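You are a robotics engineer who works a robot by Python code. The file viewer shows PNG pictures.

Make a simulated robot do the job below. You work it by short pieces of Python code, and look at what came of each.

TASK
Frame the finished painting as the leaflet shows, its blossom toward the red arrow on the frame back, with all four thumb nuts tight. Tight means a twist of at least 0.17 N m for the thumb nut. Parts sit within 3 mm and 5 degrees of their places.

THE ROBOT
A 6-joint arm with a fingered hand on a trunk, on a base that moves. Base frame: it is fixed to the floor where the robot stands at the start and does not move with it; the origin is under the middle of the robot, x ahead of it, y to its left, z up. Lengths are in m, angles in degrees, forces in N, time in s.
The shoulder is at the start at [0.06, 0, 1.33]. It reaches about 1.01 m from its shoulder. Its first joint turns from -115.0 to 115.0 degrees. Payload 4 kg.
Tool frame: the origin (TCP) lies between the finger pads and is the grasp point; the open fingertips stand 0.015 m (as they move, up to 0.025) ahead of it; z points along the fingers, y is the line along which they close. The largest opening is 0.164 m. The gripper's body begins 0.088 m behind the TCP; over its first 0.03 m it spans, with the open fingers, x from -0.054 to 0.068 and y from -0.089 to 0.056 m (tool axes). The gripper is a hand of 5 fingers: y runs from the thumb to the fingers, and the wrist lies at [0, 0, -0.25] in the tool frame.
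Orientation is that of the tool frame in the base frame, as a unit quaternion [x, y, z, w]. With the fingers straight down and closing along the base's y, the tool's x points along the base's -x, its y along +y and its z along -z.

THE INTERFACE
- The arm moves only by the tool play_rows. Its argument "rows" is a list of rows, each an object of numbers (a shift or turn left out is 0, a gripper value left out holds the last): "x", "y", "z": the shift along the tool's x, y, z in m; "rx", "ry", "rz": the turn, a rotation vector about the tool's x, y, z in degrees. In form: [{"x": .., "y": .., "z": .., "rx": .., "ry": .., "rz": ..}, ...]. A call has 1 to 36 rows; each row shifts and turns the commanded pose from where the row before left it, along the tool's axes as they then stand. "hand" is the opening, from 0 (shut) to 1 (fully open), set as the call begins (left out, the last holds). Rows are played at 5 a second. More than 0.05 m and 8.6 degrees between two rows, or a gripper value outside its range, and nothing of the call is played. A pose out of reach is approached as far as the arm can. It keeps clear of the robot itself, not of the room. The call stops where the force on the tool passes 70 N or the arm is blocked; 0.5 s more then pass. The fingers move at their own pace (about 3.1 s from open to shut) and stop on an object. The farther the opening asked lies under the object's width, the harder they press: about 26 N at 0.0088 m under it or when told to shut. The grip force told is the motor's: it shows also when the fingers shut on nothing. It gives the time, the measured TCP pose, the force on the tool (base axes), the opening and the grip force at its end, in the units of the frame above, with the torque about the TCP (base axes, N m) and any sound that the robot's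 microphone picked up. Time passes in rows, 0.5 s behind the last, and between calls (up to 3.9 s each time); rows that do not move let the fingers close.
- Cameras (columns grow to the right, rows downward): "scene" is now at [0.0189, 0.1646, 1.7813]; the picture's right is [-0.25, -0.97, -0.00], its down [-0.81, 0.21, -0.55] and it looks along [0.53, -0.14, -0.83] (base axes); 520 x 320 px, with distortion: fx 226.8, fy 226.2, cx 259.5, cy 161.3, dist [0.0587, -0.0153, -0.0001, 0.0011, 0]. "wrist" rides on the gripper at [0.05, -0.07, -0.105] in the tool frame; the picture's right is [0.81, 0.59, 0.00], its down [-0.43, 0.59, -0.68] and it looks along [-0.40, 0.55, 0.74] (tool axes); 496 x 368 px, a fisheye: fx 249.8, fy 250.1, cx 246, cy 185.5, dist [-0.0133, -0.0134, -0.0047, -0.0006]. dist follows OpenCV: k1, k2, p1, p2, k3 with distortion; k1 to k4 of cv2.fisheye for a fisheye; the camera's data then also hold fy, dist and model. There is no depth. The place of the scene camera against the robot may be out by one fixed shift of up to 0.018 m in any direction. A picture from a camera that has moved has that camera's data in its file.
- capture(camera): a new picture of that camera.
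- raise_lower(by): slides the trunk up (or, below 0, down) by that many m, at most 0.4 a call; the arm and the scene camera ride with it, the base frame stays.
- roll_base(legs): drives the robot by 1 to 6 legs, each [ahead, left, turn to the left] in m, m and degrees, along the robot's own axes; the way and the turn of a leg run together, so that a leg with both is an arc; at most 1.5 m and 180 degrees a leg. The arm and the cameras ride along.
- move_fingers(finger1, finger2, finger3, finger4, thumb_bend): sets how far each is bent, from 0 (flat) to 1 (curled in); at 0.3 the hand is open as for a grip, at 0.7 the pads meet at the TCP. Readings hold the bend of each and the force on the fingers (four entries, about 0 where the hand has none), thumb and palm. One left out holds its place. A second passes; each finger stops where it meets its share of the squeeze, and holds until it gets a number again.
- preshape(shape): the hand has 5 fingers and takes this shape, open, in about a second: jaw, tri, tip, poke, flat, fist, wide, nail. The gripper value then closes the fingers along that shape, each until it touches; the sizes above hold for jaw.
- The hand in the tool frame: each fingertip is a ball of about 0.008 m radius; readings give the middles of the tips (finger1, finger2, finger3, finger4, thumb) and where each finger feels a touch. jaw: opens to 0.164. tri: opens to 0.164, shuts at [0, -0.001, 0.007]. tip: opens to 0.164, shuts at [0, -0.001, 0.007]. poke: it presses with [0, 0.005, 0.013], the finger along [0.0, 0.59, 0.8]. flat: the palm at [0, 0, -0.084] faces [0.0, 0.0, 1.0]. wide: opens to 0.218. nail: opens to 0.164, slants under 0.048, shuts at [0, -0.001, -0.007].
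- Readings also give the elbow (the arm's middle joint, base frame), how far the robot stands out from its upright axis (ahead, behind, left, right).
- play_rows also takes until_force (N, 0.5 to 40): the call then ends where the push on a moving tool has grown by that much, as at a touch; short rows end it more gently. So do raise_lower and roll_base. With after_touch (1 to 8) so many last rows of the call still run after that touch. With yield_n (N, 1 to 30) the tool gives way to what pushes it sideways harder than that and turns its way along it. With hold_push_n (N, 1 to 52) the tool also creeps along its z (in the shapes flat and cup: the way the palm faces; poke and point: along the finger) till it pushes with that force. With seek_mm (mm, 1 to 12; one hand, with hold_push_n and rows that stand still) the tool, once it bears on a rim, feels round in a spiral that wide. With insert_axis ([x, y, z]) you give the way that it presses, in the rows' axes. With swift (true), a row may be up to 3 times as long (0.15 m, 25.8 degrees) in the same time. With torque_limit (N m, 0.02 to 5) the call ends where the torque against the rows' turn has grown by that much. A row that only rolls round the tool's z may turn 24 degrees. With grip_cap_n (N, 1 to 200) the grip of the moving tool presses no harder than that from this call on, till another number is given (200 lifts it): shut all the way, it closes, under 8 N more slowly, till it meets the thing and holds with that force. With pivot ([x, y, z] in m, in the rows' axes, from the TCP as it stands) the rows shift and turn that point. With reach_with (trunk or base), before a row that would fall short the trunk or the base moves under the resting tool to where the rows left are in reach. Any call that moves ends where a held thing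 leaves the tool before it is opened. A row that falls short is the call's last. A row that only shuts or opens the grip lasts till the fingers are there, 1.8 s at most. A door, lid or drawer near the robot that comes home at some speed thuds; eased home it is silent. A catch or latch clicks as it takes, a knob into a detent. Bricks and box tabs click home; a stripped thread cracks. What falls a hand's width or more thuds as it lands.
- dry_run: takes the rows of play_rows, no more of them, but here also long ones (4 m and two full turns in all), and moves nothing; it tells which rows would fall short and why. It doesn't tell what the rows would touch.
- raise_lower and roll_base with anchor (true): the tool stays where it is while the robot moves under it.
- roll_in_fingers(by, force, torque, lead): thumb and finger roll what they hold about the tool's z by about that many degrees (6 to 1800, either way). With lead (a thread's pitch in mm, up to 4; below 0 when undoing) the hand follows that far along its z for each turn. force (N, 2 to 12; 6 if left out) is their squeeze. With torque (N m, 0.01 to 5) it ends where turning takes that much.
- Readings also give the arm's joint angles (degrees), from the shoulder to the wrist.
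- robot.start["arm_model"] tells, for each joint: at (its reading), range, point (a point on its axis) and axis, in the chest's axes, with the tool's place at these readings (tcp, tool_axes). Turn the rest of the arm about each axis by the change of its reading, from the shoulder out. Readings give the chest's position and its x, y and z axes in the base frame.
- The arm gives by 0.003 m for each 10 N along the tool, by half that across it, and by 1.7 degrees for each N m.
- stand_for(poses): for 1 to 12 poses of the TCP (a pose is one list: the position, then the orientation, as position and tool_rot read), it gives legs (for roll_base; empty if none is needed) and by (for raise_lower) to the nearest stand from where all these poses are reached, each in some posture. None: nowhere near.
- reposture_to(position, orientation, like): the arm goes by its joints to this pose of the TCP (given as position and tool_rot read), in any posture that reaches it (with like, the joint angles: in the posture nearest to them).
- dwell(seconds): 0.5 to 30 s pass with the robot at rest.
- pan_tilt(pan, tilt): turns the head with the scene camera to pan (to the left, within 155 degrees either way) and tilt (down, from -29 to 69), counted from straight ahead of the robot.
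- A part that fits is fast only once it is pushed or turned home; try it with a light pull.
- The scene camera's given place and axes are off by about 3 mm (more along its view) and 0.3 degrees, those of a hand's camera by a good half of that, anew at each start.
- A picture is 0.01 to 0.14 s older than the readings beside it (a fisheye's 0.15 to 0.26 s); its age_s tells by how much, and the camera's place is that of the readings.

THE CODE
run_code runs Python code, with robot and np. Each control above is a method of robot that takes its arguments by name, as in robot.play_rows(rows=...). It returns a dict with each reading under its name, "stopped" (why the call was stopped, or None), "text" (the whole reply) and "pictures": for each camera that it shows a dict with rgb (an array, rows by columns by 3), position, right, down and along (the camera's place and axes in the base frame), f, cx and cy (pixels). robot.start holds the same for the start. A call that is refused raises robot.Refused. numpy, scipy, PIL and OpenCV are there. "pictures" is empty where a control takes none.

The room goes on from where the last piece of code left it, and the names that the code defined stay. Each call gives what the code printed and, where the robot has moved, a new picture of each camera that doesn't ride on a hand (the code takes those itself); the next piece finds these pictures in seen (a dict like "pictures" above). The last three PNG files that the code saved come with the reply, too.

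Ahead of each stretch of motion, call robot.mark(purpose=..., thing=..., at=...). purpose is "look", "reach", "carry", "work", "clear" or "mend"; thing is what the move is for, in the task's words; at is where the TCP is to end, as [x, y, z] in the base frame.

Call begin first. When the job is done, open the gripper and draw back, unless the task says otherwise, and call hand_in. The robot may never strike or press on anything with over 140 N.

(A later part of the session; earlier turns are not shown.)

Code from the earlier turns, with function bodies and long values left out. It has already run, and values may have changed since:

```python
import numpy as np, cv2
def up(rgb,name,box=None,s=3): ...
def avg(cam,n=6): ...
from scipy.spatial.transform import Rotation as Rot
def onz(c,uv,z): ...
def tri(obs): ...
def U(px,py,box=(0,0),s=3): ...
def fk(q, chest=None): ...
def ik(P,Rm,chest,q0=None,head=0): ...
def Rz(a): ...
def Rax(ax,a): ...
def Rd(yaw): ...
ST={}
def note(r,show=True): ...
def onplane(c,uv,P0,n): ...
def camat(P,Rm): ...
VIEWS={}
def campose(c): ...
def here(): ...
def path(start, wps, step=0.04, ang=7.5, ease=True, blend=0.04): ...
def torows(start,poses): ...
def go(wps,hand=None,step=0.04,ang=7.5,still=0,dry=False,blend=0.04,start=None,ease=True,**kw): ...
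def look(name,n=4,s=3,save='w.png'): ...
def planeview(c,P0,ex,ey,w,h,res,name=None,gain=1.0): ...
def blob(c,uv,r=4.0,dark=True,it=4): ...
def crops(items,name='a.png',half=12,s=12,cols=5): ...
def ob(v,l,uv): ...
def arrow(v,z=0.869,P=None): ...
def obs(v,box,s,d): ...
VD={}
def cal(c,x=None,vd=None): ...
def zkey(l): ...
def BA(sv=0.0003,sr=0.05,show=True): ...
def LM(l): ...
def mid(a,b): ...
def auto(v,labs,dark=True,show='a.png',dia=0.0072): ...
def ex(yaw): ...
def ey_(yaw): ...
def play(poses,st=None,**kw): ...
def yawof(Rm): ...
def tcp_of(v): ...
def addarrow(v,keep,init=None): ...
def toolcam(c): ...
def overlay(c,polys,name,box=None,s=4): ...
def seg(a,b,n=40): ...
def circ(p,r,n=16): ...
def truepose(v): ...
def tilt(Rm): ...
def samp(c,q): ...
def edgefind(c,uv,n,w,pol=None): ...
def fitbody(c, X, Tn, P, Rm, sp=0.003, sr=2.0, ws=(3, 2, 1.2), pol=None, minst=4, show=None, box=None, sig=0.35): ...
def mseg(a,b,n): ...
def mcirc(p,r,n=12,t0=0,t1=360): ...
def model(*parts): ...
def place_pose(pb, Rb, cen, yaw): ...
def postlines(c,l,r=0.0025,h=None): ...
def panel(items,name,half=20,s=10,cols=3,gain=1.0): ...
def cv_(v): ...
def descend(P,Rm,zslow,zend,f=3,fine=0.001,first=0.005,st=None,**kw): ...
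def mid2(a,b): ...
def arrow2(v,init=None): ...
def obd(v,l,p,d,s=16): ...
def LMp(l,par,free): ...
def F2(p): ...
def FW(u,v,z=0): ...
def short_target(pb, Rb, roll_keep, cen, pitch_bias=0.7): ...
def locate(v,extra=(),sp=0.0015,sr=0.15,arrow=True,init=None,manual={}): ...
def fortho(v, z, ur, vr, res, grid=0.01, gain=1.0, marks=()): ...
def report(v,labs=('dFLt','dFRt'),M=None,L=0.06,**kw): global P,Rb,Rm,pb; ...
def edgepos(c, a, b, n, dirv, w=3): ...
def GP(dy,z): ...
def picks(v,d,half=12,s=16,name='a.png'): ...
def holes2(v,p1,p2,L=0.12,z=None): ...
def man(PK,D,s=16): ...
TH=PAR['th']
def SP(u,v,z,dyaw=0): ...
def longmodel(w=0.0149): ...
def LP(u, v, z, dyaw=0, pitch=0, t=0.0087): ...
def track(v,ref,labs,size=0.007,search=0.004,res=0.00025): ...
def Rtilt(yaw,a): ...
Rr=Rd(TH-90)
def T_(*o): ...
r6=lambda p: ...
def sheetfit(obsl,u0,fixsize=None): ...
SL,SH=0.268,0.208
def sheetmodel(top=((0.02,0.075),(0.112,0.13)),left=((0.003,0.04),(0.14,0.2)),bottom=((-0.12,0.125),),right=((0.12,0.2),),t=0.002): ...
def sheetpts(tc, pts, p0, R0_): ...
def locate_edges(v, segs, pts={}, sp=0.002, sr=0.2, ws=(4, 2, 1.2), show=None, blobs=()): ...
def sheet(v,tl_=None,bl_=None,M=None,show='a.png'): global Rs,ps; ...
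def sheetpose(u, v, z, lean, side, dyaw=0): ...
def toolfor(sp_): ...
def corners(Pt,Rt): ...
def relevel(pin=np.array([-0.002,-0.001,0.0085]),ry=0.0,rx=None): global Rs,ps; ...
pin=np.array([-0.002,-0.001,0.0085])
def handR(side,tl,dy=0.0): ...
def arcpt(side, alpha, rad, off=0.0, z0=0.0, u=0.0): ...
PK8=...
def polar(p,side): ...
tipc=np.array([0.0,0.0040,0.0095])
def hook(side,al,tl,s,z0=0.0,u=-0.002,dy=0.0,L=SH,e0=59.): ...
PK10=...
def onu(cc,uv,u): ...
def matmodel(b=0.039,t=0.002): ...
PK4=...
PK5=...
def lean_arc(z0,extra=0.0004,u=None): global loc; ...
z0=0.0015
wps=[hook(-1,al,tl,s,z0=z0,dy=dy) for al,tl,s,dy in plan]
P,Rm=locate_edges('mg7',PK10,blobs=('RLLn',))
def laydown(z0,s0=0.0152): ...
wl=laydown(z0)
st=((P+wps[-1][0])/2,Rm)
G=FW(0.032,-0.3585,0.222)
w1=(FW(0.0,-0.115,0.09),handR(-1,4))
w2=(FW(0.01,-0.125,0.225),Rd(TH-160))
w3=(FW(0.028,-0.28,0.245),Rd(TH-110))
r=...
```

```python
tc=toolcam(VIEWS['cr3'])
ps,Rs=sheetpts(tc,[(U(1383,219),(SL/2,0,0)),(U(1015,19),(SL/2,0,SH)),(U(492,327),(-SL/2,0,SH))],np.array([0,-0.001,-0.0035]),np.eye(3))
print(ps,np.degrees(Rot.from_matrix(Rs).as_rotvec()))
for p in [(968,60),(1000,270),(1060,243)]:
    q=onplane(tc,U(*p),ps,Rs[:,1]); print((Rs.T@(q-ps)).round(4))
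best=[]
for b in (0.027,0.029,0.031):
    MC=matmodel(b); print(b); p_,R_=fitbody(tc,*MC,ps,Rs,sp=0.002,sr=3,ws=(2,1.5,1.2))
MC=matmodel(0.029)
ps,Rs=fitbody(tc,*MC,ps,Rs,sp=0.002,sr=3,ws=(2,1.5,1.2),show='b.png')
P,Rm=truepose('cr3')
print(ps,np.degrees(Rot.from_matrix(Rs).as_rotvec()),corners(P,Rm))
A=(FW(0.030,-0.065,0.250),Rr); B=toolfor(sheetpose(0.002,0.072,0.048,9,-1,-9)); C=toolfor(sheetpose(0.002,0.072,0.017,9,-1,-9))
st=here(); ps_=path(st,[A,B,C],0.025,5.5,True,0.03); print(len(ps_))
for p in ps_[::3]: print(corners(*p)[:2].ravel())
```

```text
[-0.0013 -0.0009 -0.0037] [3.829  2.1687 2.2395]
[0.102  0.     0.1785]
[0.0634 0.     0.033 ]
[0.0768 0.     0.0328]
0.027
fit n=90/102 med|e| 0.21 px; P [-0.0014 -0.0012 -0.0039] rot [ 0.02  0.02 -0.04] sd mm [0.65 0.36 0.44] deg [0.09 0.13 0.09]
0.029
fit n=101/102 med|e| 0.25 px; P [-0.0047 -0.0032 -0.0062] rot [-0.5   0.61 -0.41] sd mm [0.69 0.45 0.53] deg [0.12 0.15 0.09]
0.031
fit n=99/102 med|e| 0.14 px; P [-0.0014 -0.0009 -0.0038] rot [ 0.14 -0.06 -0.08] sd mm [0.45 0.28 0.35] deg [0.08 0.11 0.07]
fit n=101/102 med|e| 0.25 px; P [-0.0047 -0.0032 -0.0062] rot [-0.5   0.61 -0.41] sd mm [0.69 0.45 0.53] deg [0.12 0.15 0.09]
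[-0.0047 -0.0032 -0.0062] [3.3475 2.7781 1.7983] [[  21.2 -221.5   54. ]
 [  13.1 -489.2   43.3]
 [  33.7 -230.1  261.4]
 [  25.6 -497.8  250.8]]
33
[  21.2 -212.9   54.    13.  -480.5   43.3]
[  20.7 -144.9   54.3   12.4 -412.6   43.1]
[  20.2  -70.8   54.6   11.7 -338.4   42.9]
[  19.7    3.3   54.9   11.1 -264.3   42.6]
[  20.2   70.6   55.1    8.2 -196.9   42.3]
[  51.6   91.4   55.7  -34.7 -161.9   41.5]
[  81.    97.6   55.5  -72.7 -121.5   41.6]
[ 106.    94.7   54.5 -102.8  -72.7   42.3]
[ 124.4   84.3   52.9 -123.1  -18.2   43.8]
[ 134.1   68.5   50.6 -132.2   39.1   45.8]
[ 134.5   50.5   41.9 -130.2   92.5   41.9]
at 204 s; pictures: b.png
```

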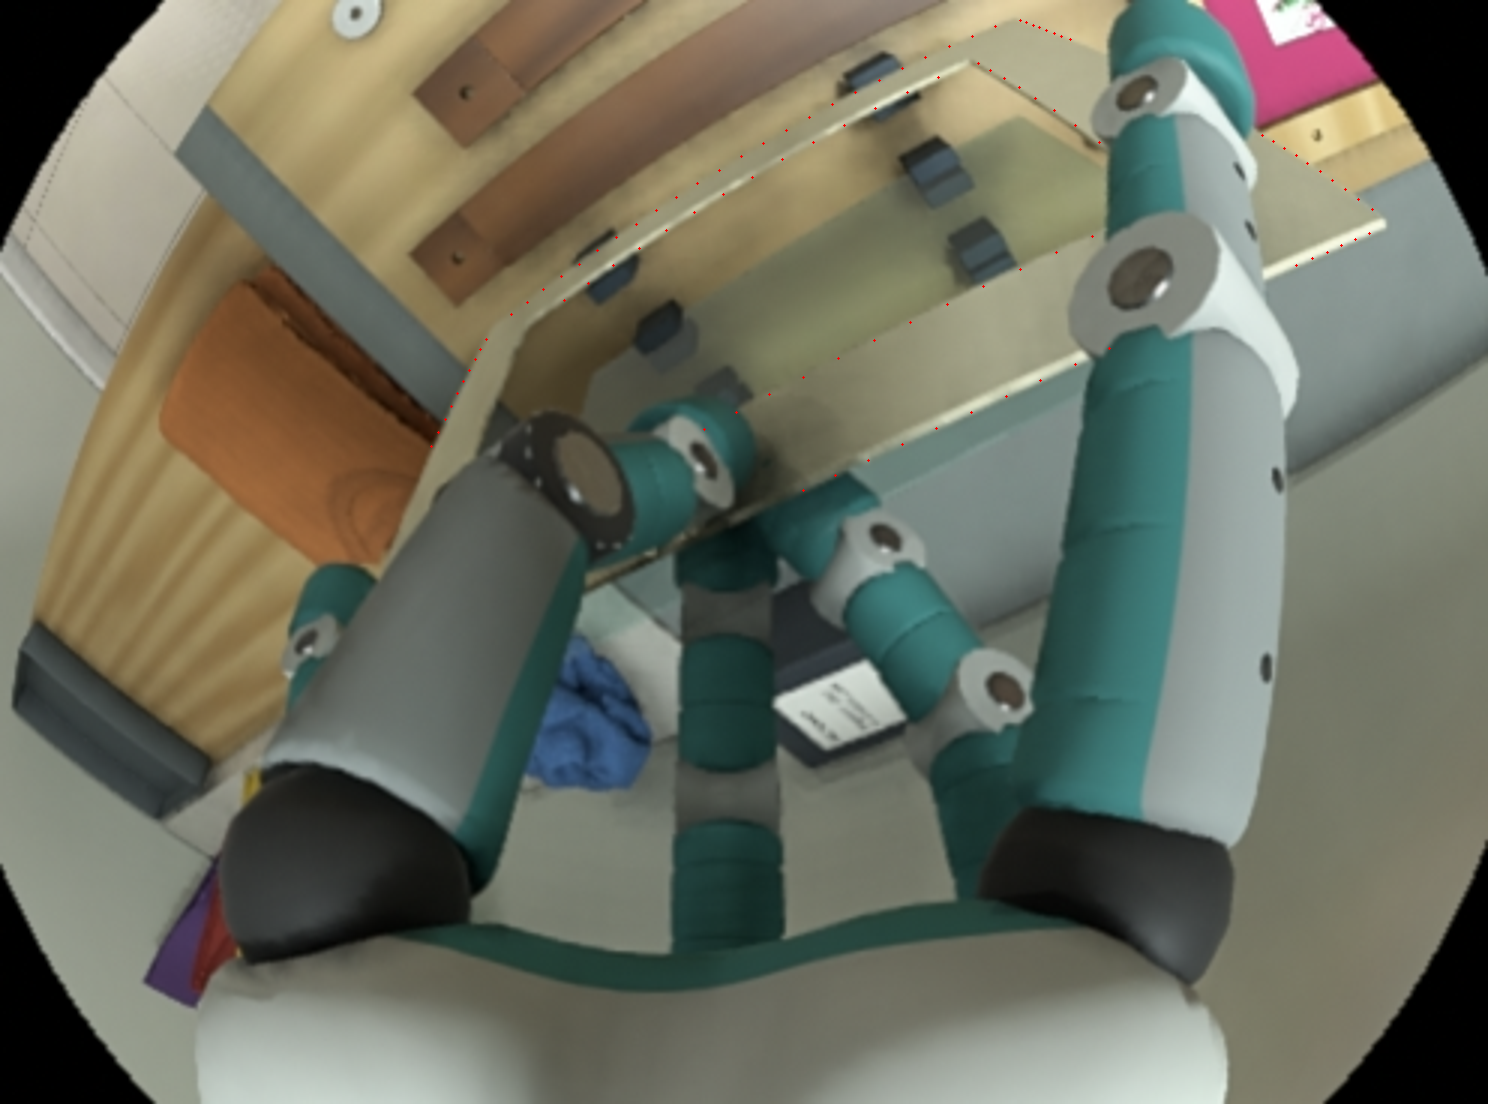

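```python
MC=matmodel(0.032)
ps,Rs=sheetpts(tc,[(U(1383,219),(SL/2,0,0)),(U(1015,19),(SL/2,0,SH)),(U(492,327),(-SL/2,0,SH))],np.array([0,-0.001,-0.0035]),np.eye(3))
ps,Rs=fitbody(tc,*MC,ps,Rs,sp=0.002,sr=3,ws=(2,1.5,1.2)); print(ps,np.degrees(Rot.from_matrix(Rs).as_rotvec()))
A=(FW(0.030,-0.065,0.250),Rr); B=toolfor(sheetpose(0.002,0.072,0.048,9,-1,-9)); C=toolfor(sheetpose(0.002,0.072,0.018,9,-1,-9))
r=go([A,B,C],step=0.025,ang=5.5,blend=0.03,still=2)
c=look('cr4'); VD['cr4']=np.zeros(6)
P,Rm=locate_edges('cr4',PK4,show='a.png',blobs=('RSLn','RLLn'))
tc=toolcam(c)
ps,Rs=fitbody(tc,*MC,ps,Rs,sp=0.002,sr=3,ws=(4,2,1.5,1.2),show='b.png')
print(ps,np.degrees(Rot.from_matrix(Rs).as_rotvec()),corners(P,Rm))
```

```text
fit n=99/102 med|e| 0.19 px; P [-0.0003 -0.0003 -0.0031] rot [ 0.33 -0.25  0.03] sd mm [0.59 0.37 0.41] deg [0.1  0.14 0.08]
[-0.0003 -0.0003 -0.0031] [4.1549 1.9159 2.2868]
t=211.0 P [0.6061, -0.0227, 1.1033] z [-0.033  0.087 -0.996] y [ 0.029 -0.996 -0.088] F [-0.5, -0.7, -0.8] T [0.0, 0.01, 0.01] w 0.0 g 9.0 stop None
   > mean force: [0.24, -0.02, -0.38]
   > touch: [-, -, [-0.0032, 0.0015, 0.0087], -, [-0.0002, -0.0021, 0.0084]]
   > joints allow a turn about the tool's z of: [50.0, -280.0]
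   cam-TCP [ 0.607  -0.0222  1.1036] err mm [-0.3  0.4  0.7] deg [0.13 0.08 0.06]
cr4 n 55/57 med 0.09 px {'RSLn': [0.0, 0.1], 'RLLn': [0.9, -0.1]} vd [-0.2  0.6 -0.8] [-0.06 -0.05 -0.12] sd [1.02 0.84 0.47]
  pose [-0.0032  0.0408  0.2203] yaw-TH -186.56 tilt [4.91 1.81]
fit n=102/102 med|e| 0.34 px; P [-0.0014 -0.0021 -0.0037] rot [-2.95  0.03  0.56] sd mm [0.63 0.38 0.45] deg [0.1  0.19 0.09]
[-0.0014 -0.0021 -0.0037] [1.1949 2.0244 2.7971] [[ 131.7   42.3   17.6]
 [-132.6   86.7   17.2]
 [ 127.8   20.5  224.4]
 [-136.5   64.9  224. ]]
at 211 s; pictures: scene, w.png, a.png, b.png
```

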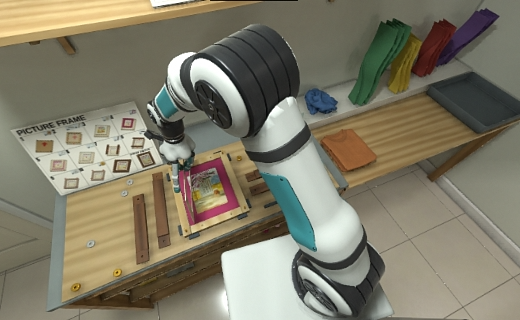

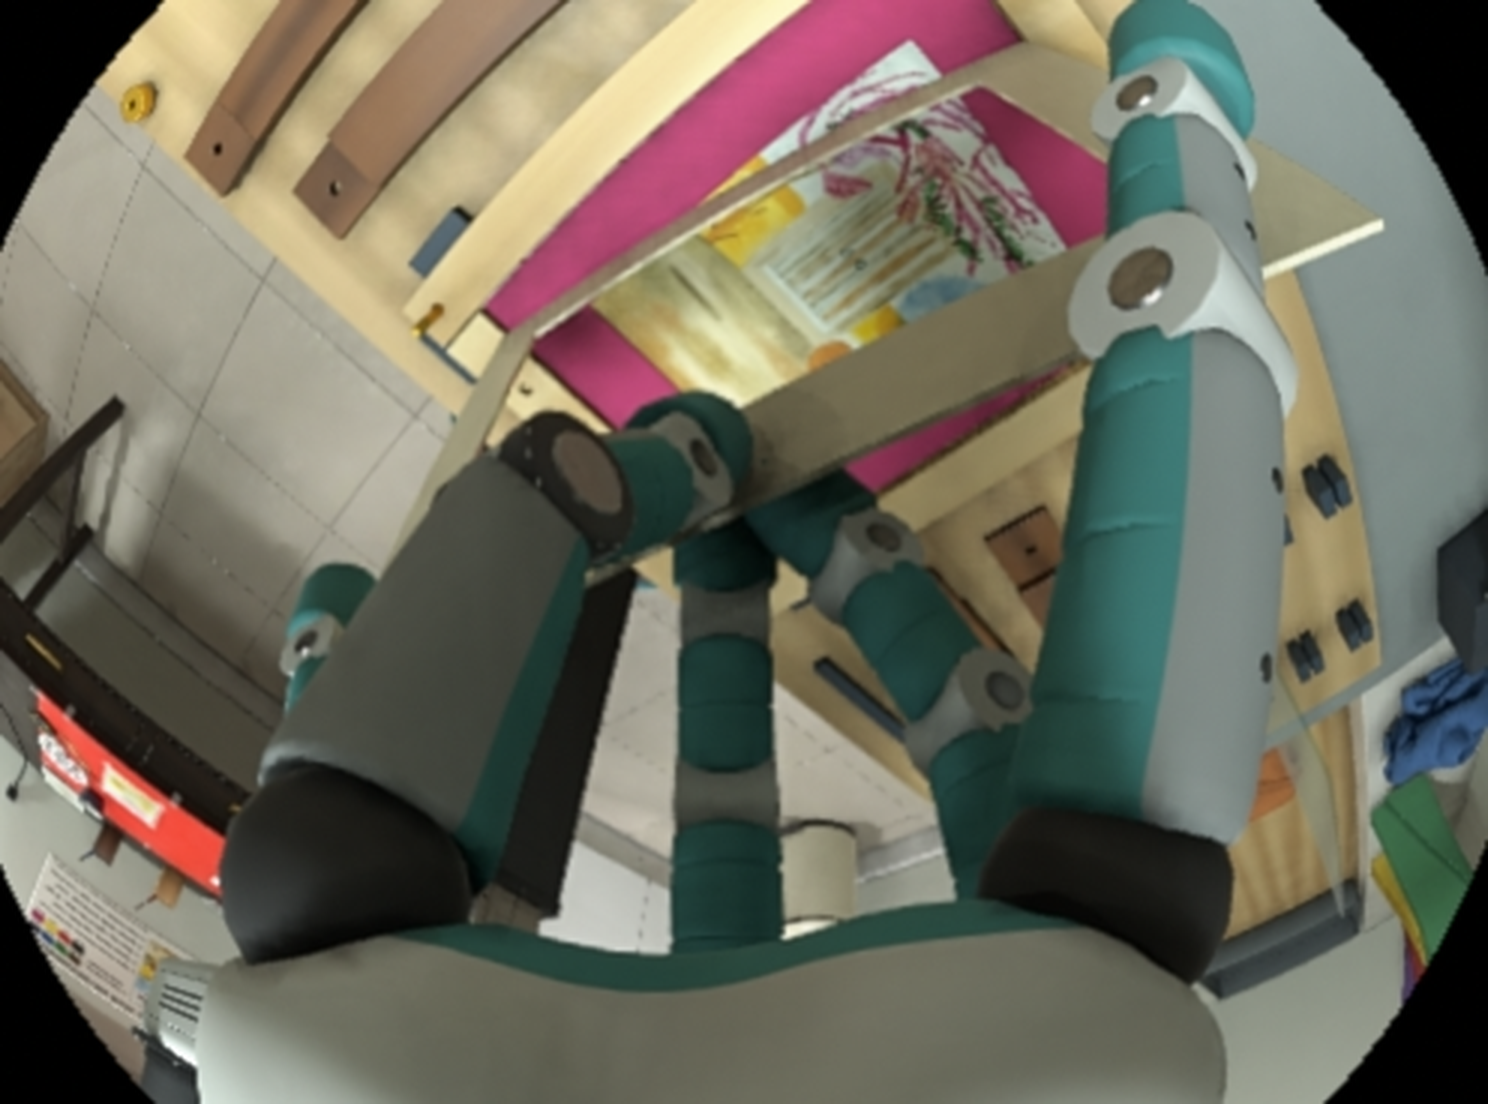

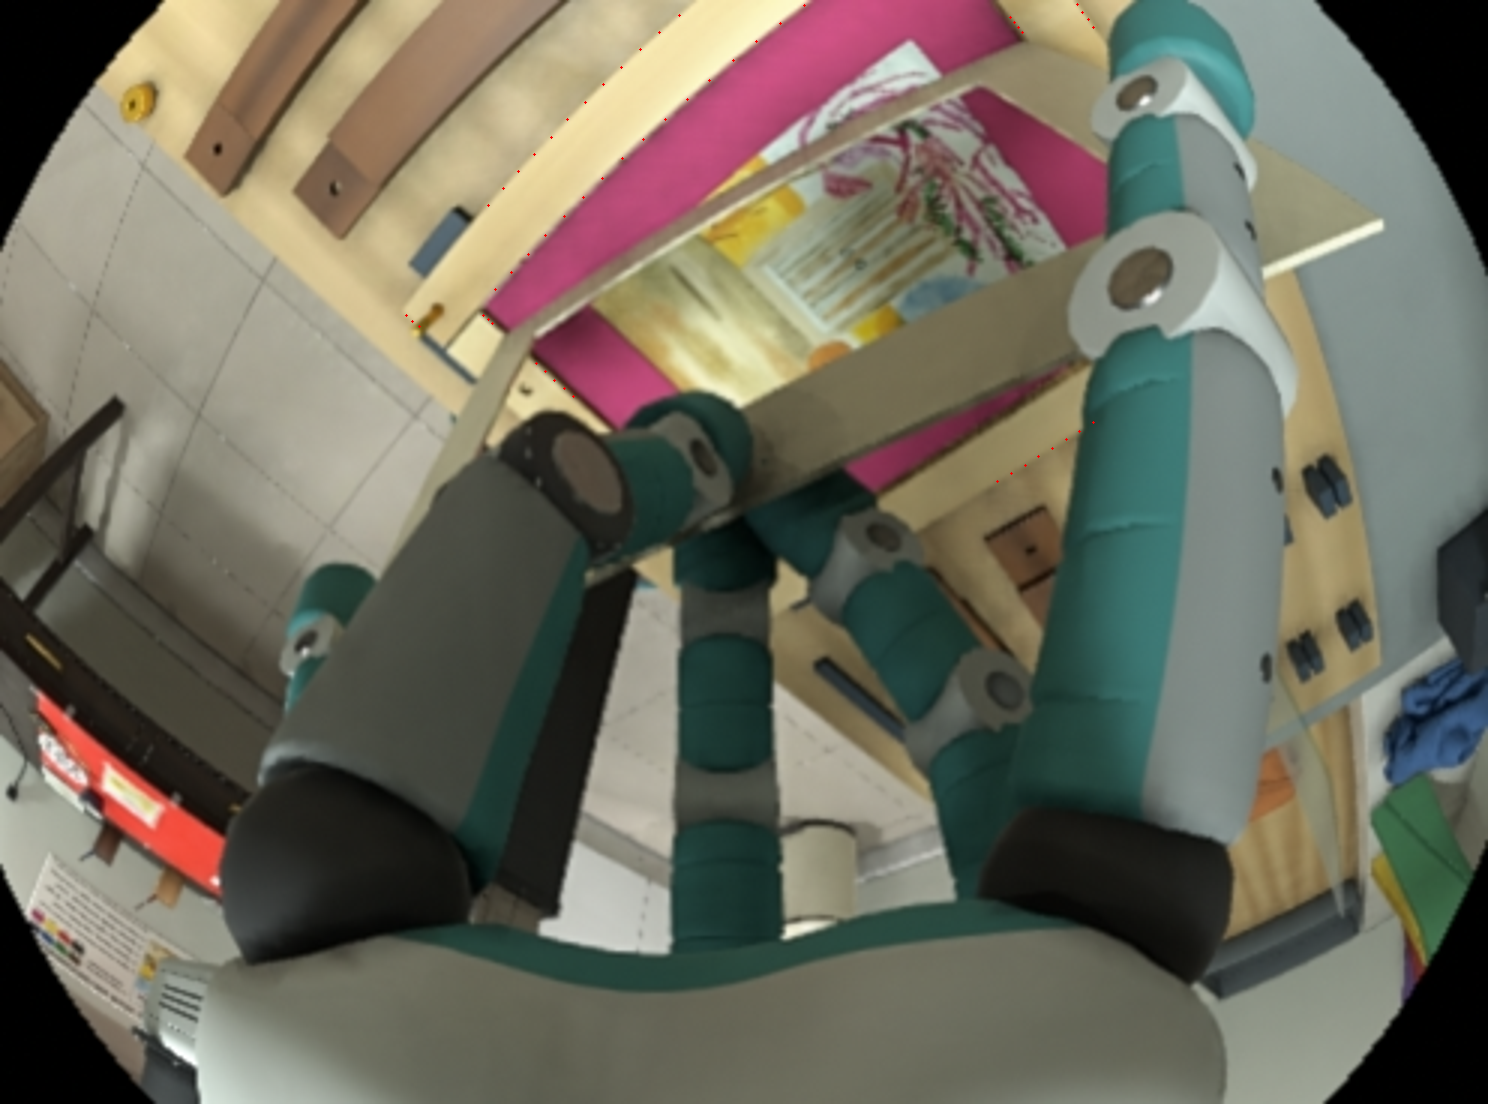

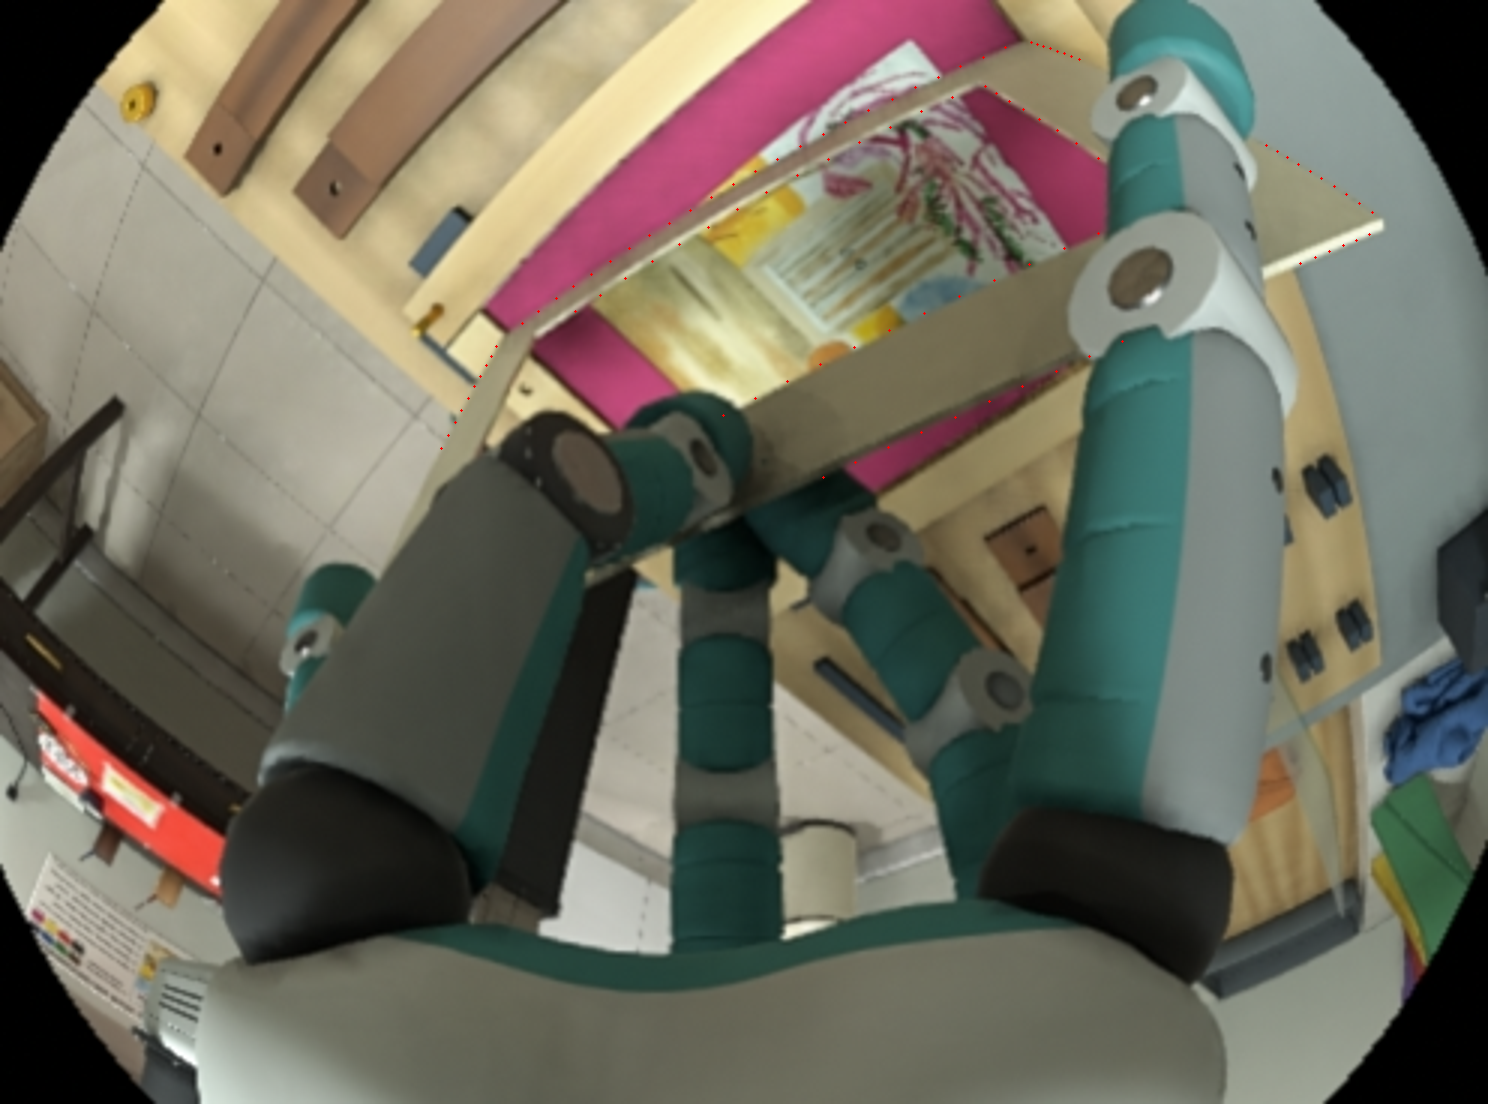

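```python
A=toolfor(sheetpose(0,0.068,0.012,6.3,-1,-9.3)); B=toolfor(sheetpose(0,0.070,0.0060,6.3,-1,-9.3))
C=toolfor(sheetpose(0,0.094,0.0060,8,-1,-2)); D=toolfor(sheetpose(0,0.107,0.0056,9,-1,0))
poses=path((P,Rm),[A],step=0.003,ang=1,ease=False)+path(A,[B],step=0.0025,ease=False)+path(B,[C,D],0.0045,1.5,True,0.004)
r=play(poses,(P,Rm),until_force=2.5,still=2)
c=look('cr5'); VD['cr5']=VD['cr4'].copy()
P,Rm=locate_edges('cr5',PK5,show=None,blobs=('RSLn','RLLn'))
ps,Rs=fitbody(toolcam(c),*MC,ps,Rs,sp=0.002,sr=3,ws=(2,1.5,1.2),show='b.png')
print(ps,np.degrees(Rot.from_matrix(Rs).as_rotvec()),corners(P,Rm))
```

```text
t=215.0 P [0.6076, 0.01, 1.0904] z [-0.057  0.129 -0.99 ] y [ 0.19  -0.972 -0.137] F [0.3, 0.4, -0.6] T [0.01, -0.02, 0.01] w 0.0 g 9.1 stop None
   > mean force: [-0.44, 0.38, -0.02]
   > touch: [-, -, [-0.0028, 0.002, 0.0086], -, [0.0001, -0.0025, 0.0077]]
   > joints allow a turn about the tool's z of: [60.0, -270.0]
   cam-TCP [0.6071 0.011  1.0899] yaw -168.70
cr5 n 50/56 med 0.22 px {'RSLn': [-0.1, -0.1], 'RLLn': [0.6, 0.1]} vd [-0.1 -0.9 -0.3] [-0.05 -0.06  0.04] sd [1.11 0.74 0.67]
  pose [0.0017 0.0721 0.207 ] yaw-TH -176.91 tilt [7.32 3.18]
fit n=101/102 med|e| 0.33 px; P [-0.0018 -0.0016 -0.0033] rot [-0.24 -0.13 -0.03] sd mm [0.56 0.34 0.44] deg [0.09 0.15 0.09]
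[-0.0018 -0.0016 -0.0033] [0.9529 1.9036 2.7611] [[ 133.2  104.8    4.5]
 [-134.8  104.4    5.4]
 [ 133.9   73.3  210.1]
 [-134.1   72.9  211. ]]
at 215 s; pictures: scene, w.png, b.png
```

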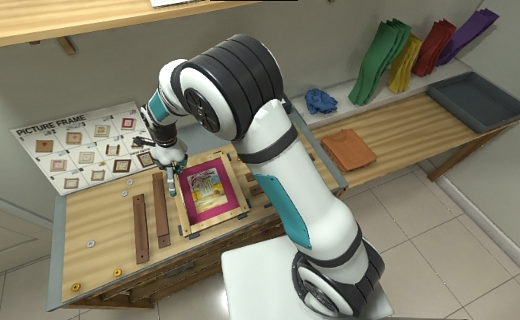

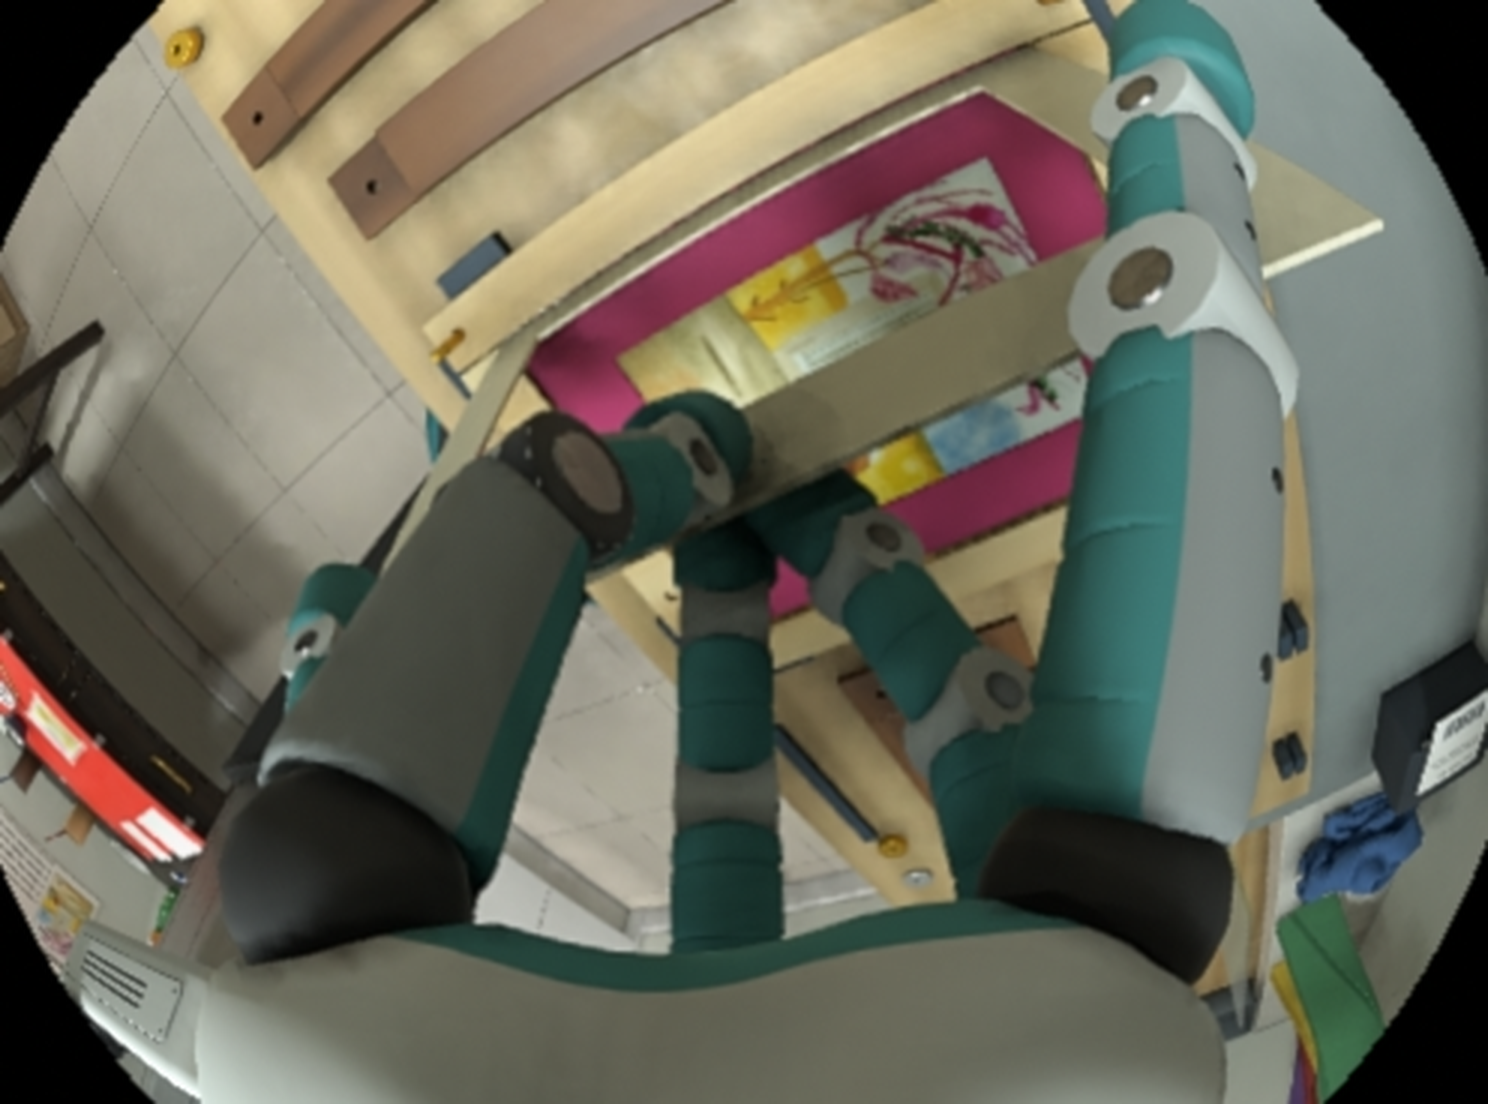

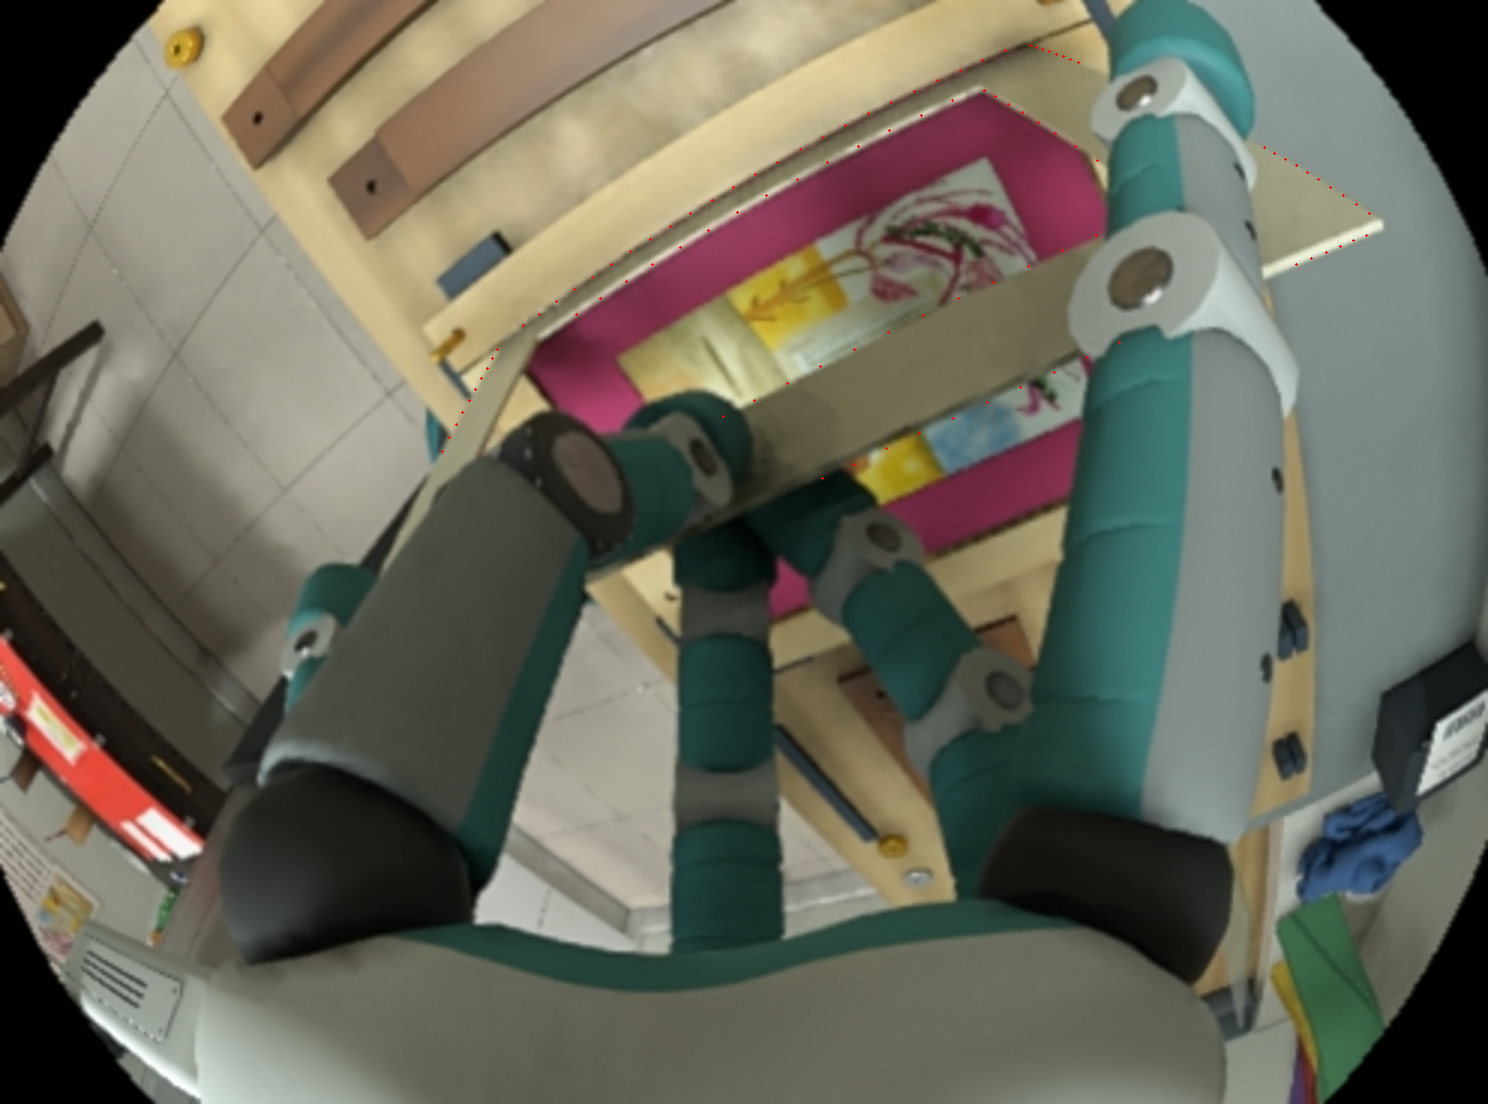

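```python
wps=lean_arc(0.0030,0.0)
r=go(wps,start=(P,Rm),step=0.006,ang=2,still=0,until_force=5,blend=0.003)
c=look('cr6'); VD['cr6']=VD['cr5'].copy()
P,Rm=locate_edges('cr6',PK8,show=None,blobs=('RSLn','RLLn'))
ps,Rs=fitbody(toolcam(c),*MC,ps,Rs,sp=0.002,sr=3,ws=(3,2,1.5,1.2),show='b.png')
print(ps,np.degrees(Rot.from_matrix(Rs).as_rotvec()),corners(P,Rm))
print('pinch',polar(P+Rm@pin,-1),Rs.T@(pin-ps),ST['fingertips'])
```

```text
loc [-0.0005  0.0008  0.0118] [[0.0015, 0.0612, 0.2034], [0.0015, 0.0472, 0.2], [0.0015, 0.0303, 0.1944], [0.0015, 0.0139, 0.1873]]
t=218.2 P [0.6146, -0.0479, 1.0707] z [-0.054  0.407 -0.912] y [ 0.176 -0.895 -0.41 ] F [0.9, 0.0, 2.6] T [-0.01, 0.0, -0.03] w 0.0 g 9.0 stop None
   > touch: [-, -, [-0.0025, 0.002, 0.0077], -, [0.0006, -0.0018, 0.008]]
   > joints allow a turn about the tool's z of: [100.0, -240.0]
   cam-TCP [ 0.6159 -0.0466  1.0712] err mm [0.5 1.  1.4] deg [ 0.17 -0.19 -0.23]
cr6 n 53/58 med 0.13 px {'RSLn': [0.0, -0.0], 'RLLn': [0.4, 0.0]} vd [-1.9 -0.  -0.8] [-0.24 -0.06 -0.  ] sd [1.14 0.97 0.64]
  pose [0.0004 0.0145 0.1879] yaw-TH -177.71 tilt [23.7   3.05]
fit n=101/102 med|e| 0.15 px; P [-0.001  -0.0022 -0.0044] rot [ 0.27 -1.66  0.87] sd mm [0.52 0.32 0.38] deg [0.08 0.14 0.08]
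[-0.001  -0.0022 -0.0044] [1.1695 0.244  3.6458] [[ 135.2  100.2    4.5]
 [-132.7  105.5    4.2]
 [ 133.2   12.1  192.9]
 [-134.7   17.4  192.6]]
pinch (np.float64(200.0), np.float64(64.5)) [-0.001   0.0015  0.0128] [[0.1007, -0.0331, 0.0001], [0.0059, 0.006, 0.0074], [-0.0057, 0.0049, 0.0091], [-0.089, -0.0288, 0.0052], [0.0002, -0.0078, 0.008]]
at 218 s; pictures: scene, w.png, b.png
```

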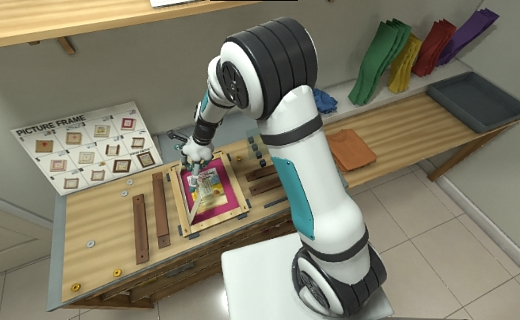

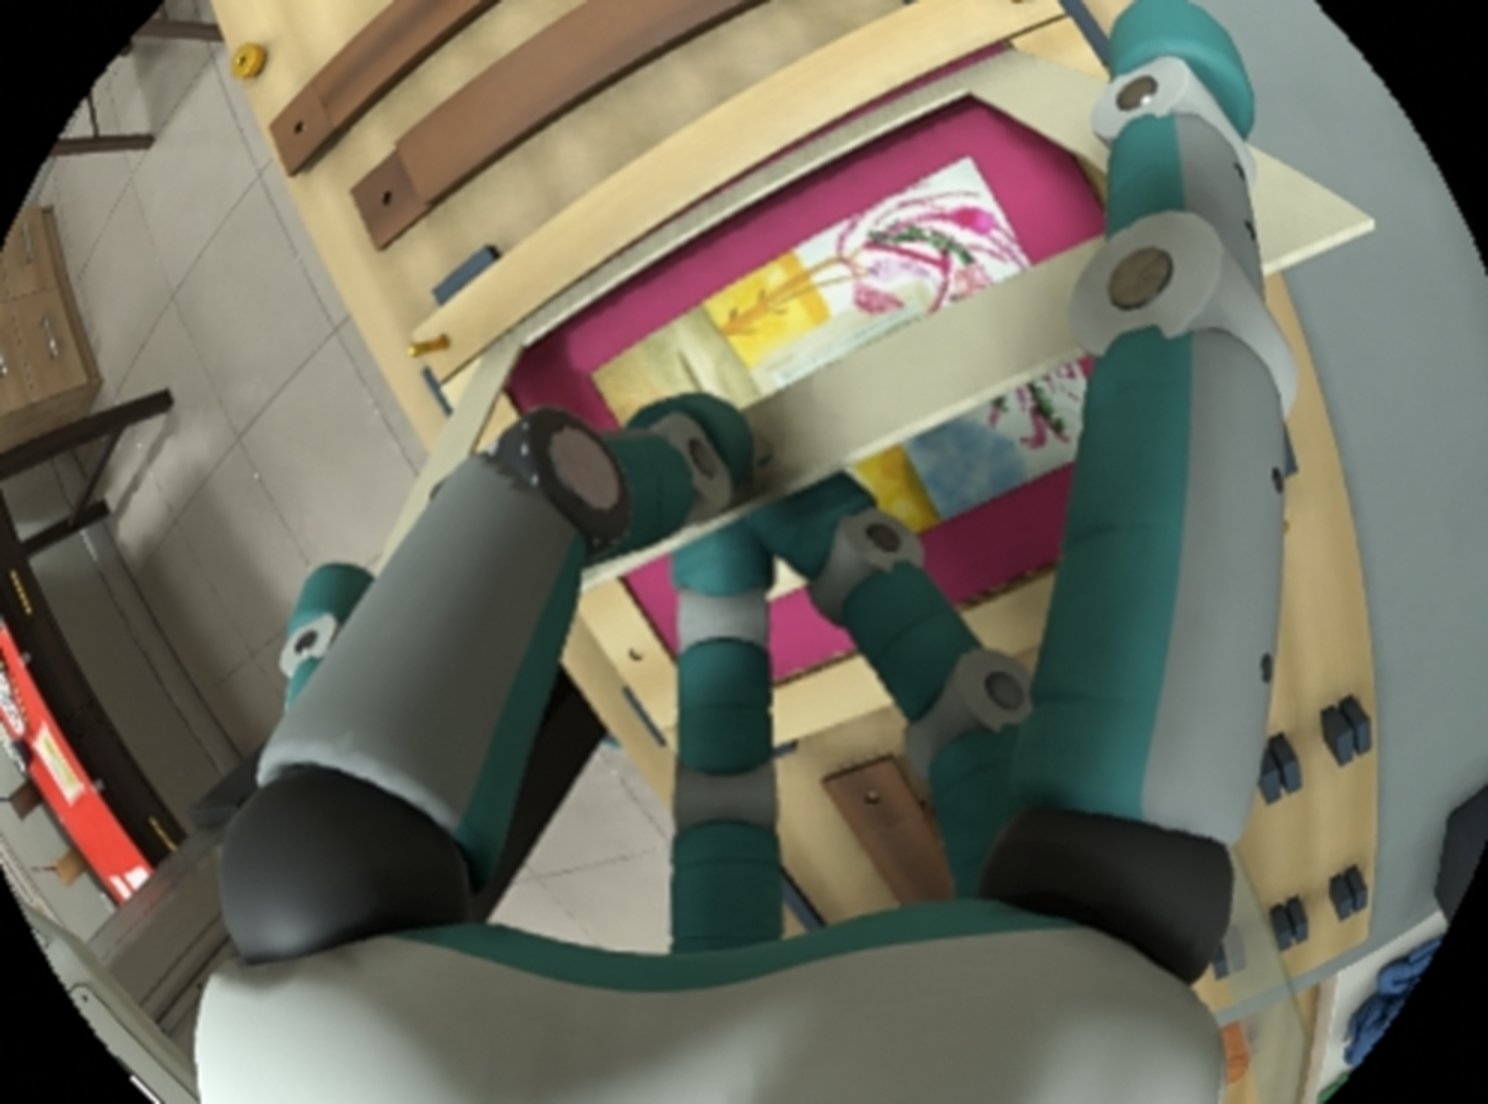

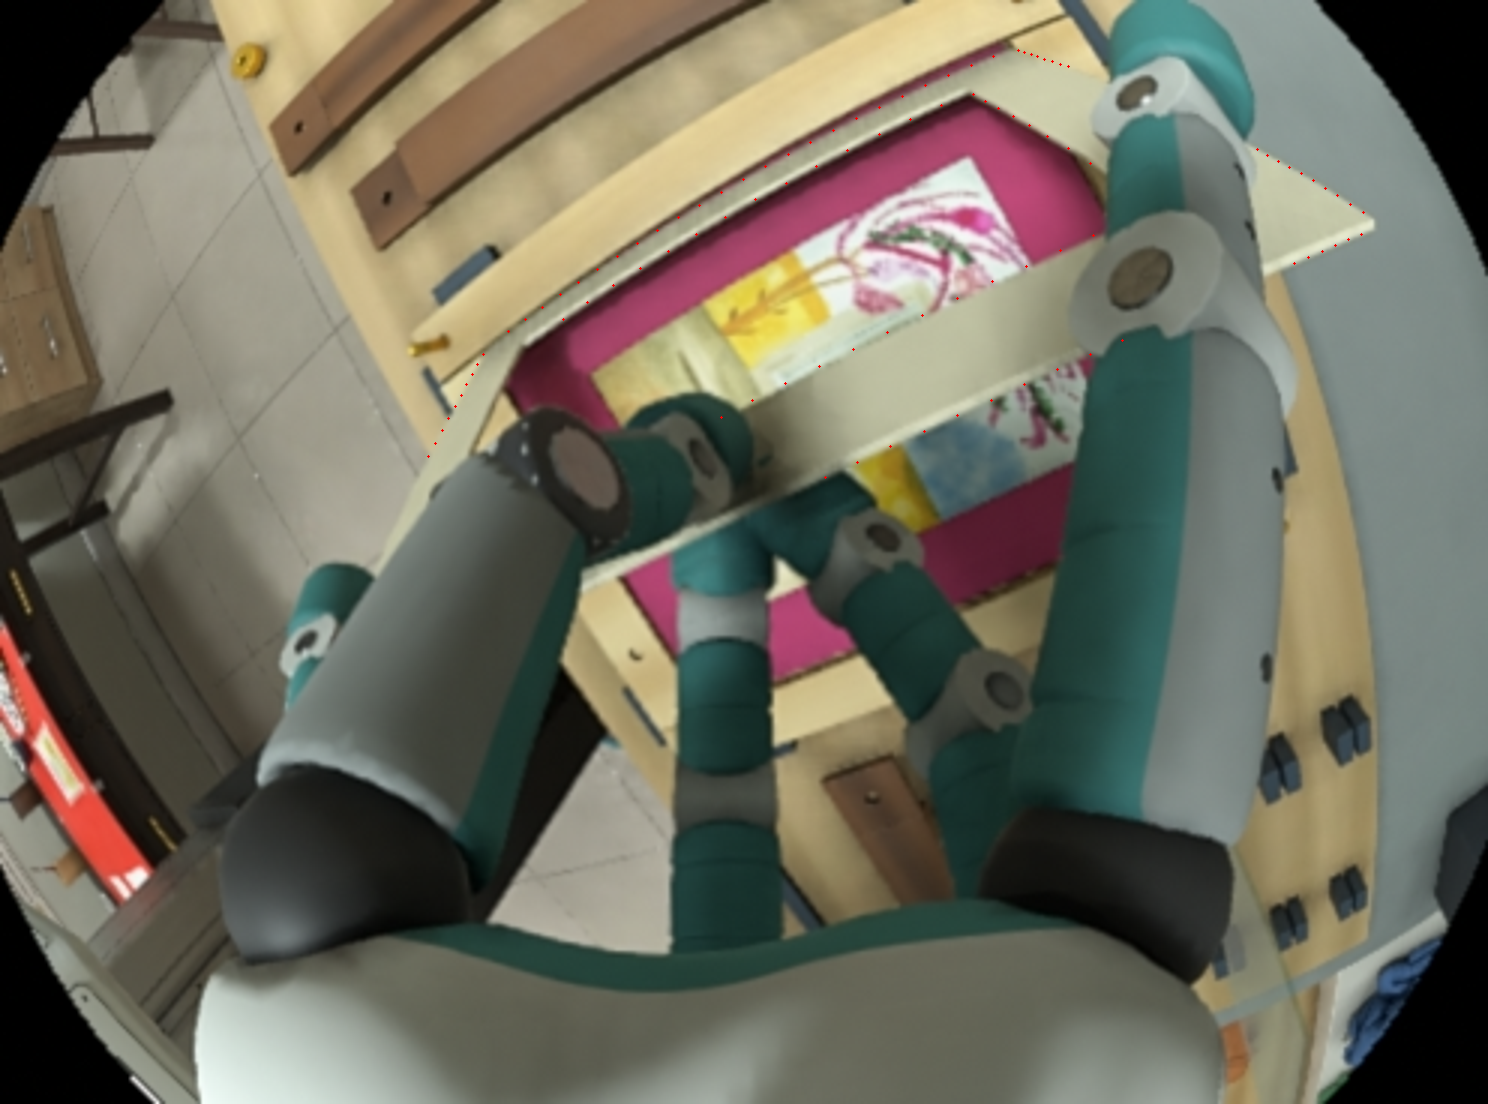

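```python
r=note(robot.move_fingers(thumb_bend=0.05,finger1=0.0,finger4=0.0)); print(r['bend'],r['fingertips'])
ft=np.array(r['fingertips']); tipc=np.array([0,min(ft[1,1],ft[2,1]),max(ft[1,2],ft[2,2])]); print(tipc,polar(P+Rm@tipc,-1))
z0=0.0035
plan=[(60,23.5,0.0135,2),(55,23,0.0140,1.5),(50,22,0.0145,1),(46,21,0.015,0.5),(42,20,0.0153,0)]
wps=[hook(-1,al,tl,s,z0=z0,dy=dy,u=0.0) for al,tl,s,dy in plan]
print(F2(P),[F2(w[0]).round(4).tolist() for w in wps],[polar(w[0]+w[1]@tipc,-1) for w in wps])
r=go(wps,start=(P,Rm),step=0.006,ang=2,still=0,until_force=4,blend=0.003)
print(r['bend'],r['fingertips'])
c=look('cr7'); VD['cr7']=VD['cr6'].copy()
P,Rm=locate_edges('cr7',PK10,blobs=('RLLn',))
up(avg('scene',3)['rgb'],'s.png',(150,130,280,250),8)
```

```text
t=219.4 P [0.6143, -0.0469, 1.0696] z [-0.054  0.405 -0.913] y [ 0.176 -0.896 -0.408] F [-0.7, -0.2, 0.1] T [0.01, -0.03, 0.0] w 0.0833 g 0.1 stop None
   > mean force: [0.29, -0.36, 0.57]
[0.19, 0.69, 0.68, 0.14, 0.66] [[0.0972, -0.0325, 0.0013], [0.0066, 0.0065, 0.0072], [-0.0063, 0.0066, 0.0084], [-0.1058, -0.0341, -0.0042], [0.0009, -0.0337, 0.0146]]
[0.     0.0065 0.0084] (np.float64(200.5), np.float64(62.4))
[0.0004 0.0145 0.1879] [[-0.0002, 0.0017, 0.1782], [-0.0002, -0.0118, 0.1681], [-0.0001, -0.0242, 0.1568], [-0.0001, -0.0332, 0.1469], [-0.0, -0.0417, 0.1366]] [(np.float64(198.5), np.float64(57.8)), (np.float64(197.9), np.float64(52.9)), (np.float64(197.3), np.float64(48.0)), (np.float64(196.6), np.float64(44.1)), (np.float64(196.1), np.float64(40.2))]
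t=223.2 P [0.6232, -0.1034, 1.0191] z [-0.058  0.341 -0.938] y [ 0.132 -0.929 -0.346] F [-0.6, -0.3, 0.2] T [-0.02, -0.04, 0.01] w 0.1202 g 0.0 stop None
   > joints allow a turn about the tool's z of: [100.0, -240.0]
   cam-TCP [ 0.6228 -0.1026  1.0209] err mm [1.  0.1 1.7] deg [ 0.17  0.7  -0.16]
[0.04, 0.69, 0.68, 0.09, 0.24] [[0.1114, -0.0358, -0.0094], [0.0066, 0.0065, 0.0072], [-0.0063, 0.0066, 0.0084], [-0.11, -0.0366, -0.0091], [0.0003, -0.1134, -0.0064]]
cr7 n 47/57 med 0.15 px {'RLLn': [-10.0, -3.1]} vd [-0.6  0.3 -2.6] [0.1  0.05 0.13] sd [1.1  1.01 0.42]
  pose [ 0.0004 -0.0412  0.1358] yaw-TH -180.03 tilt [20.06  3.61]
at 223 s; pictures: scene, w.png, s.png
```

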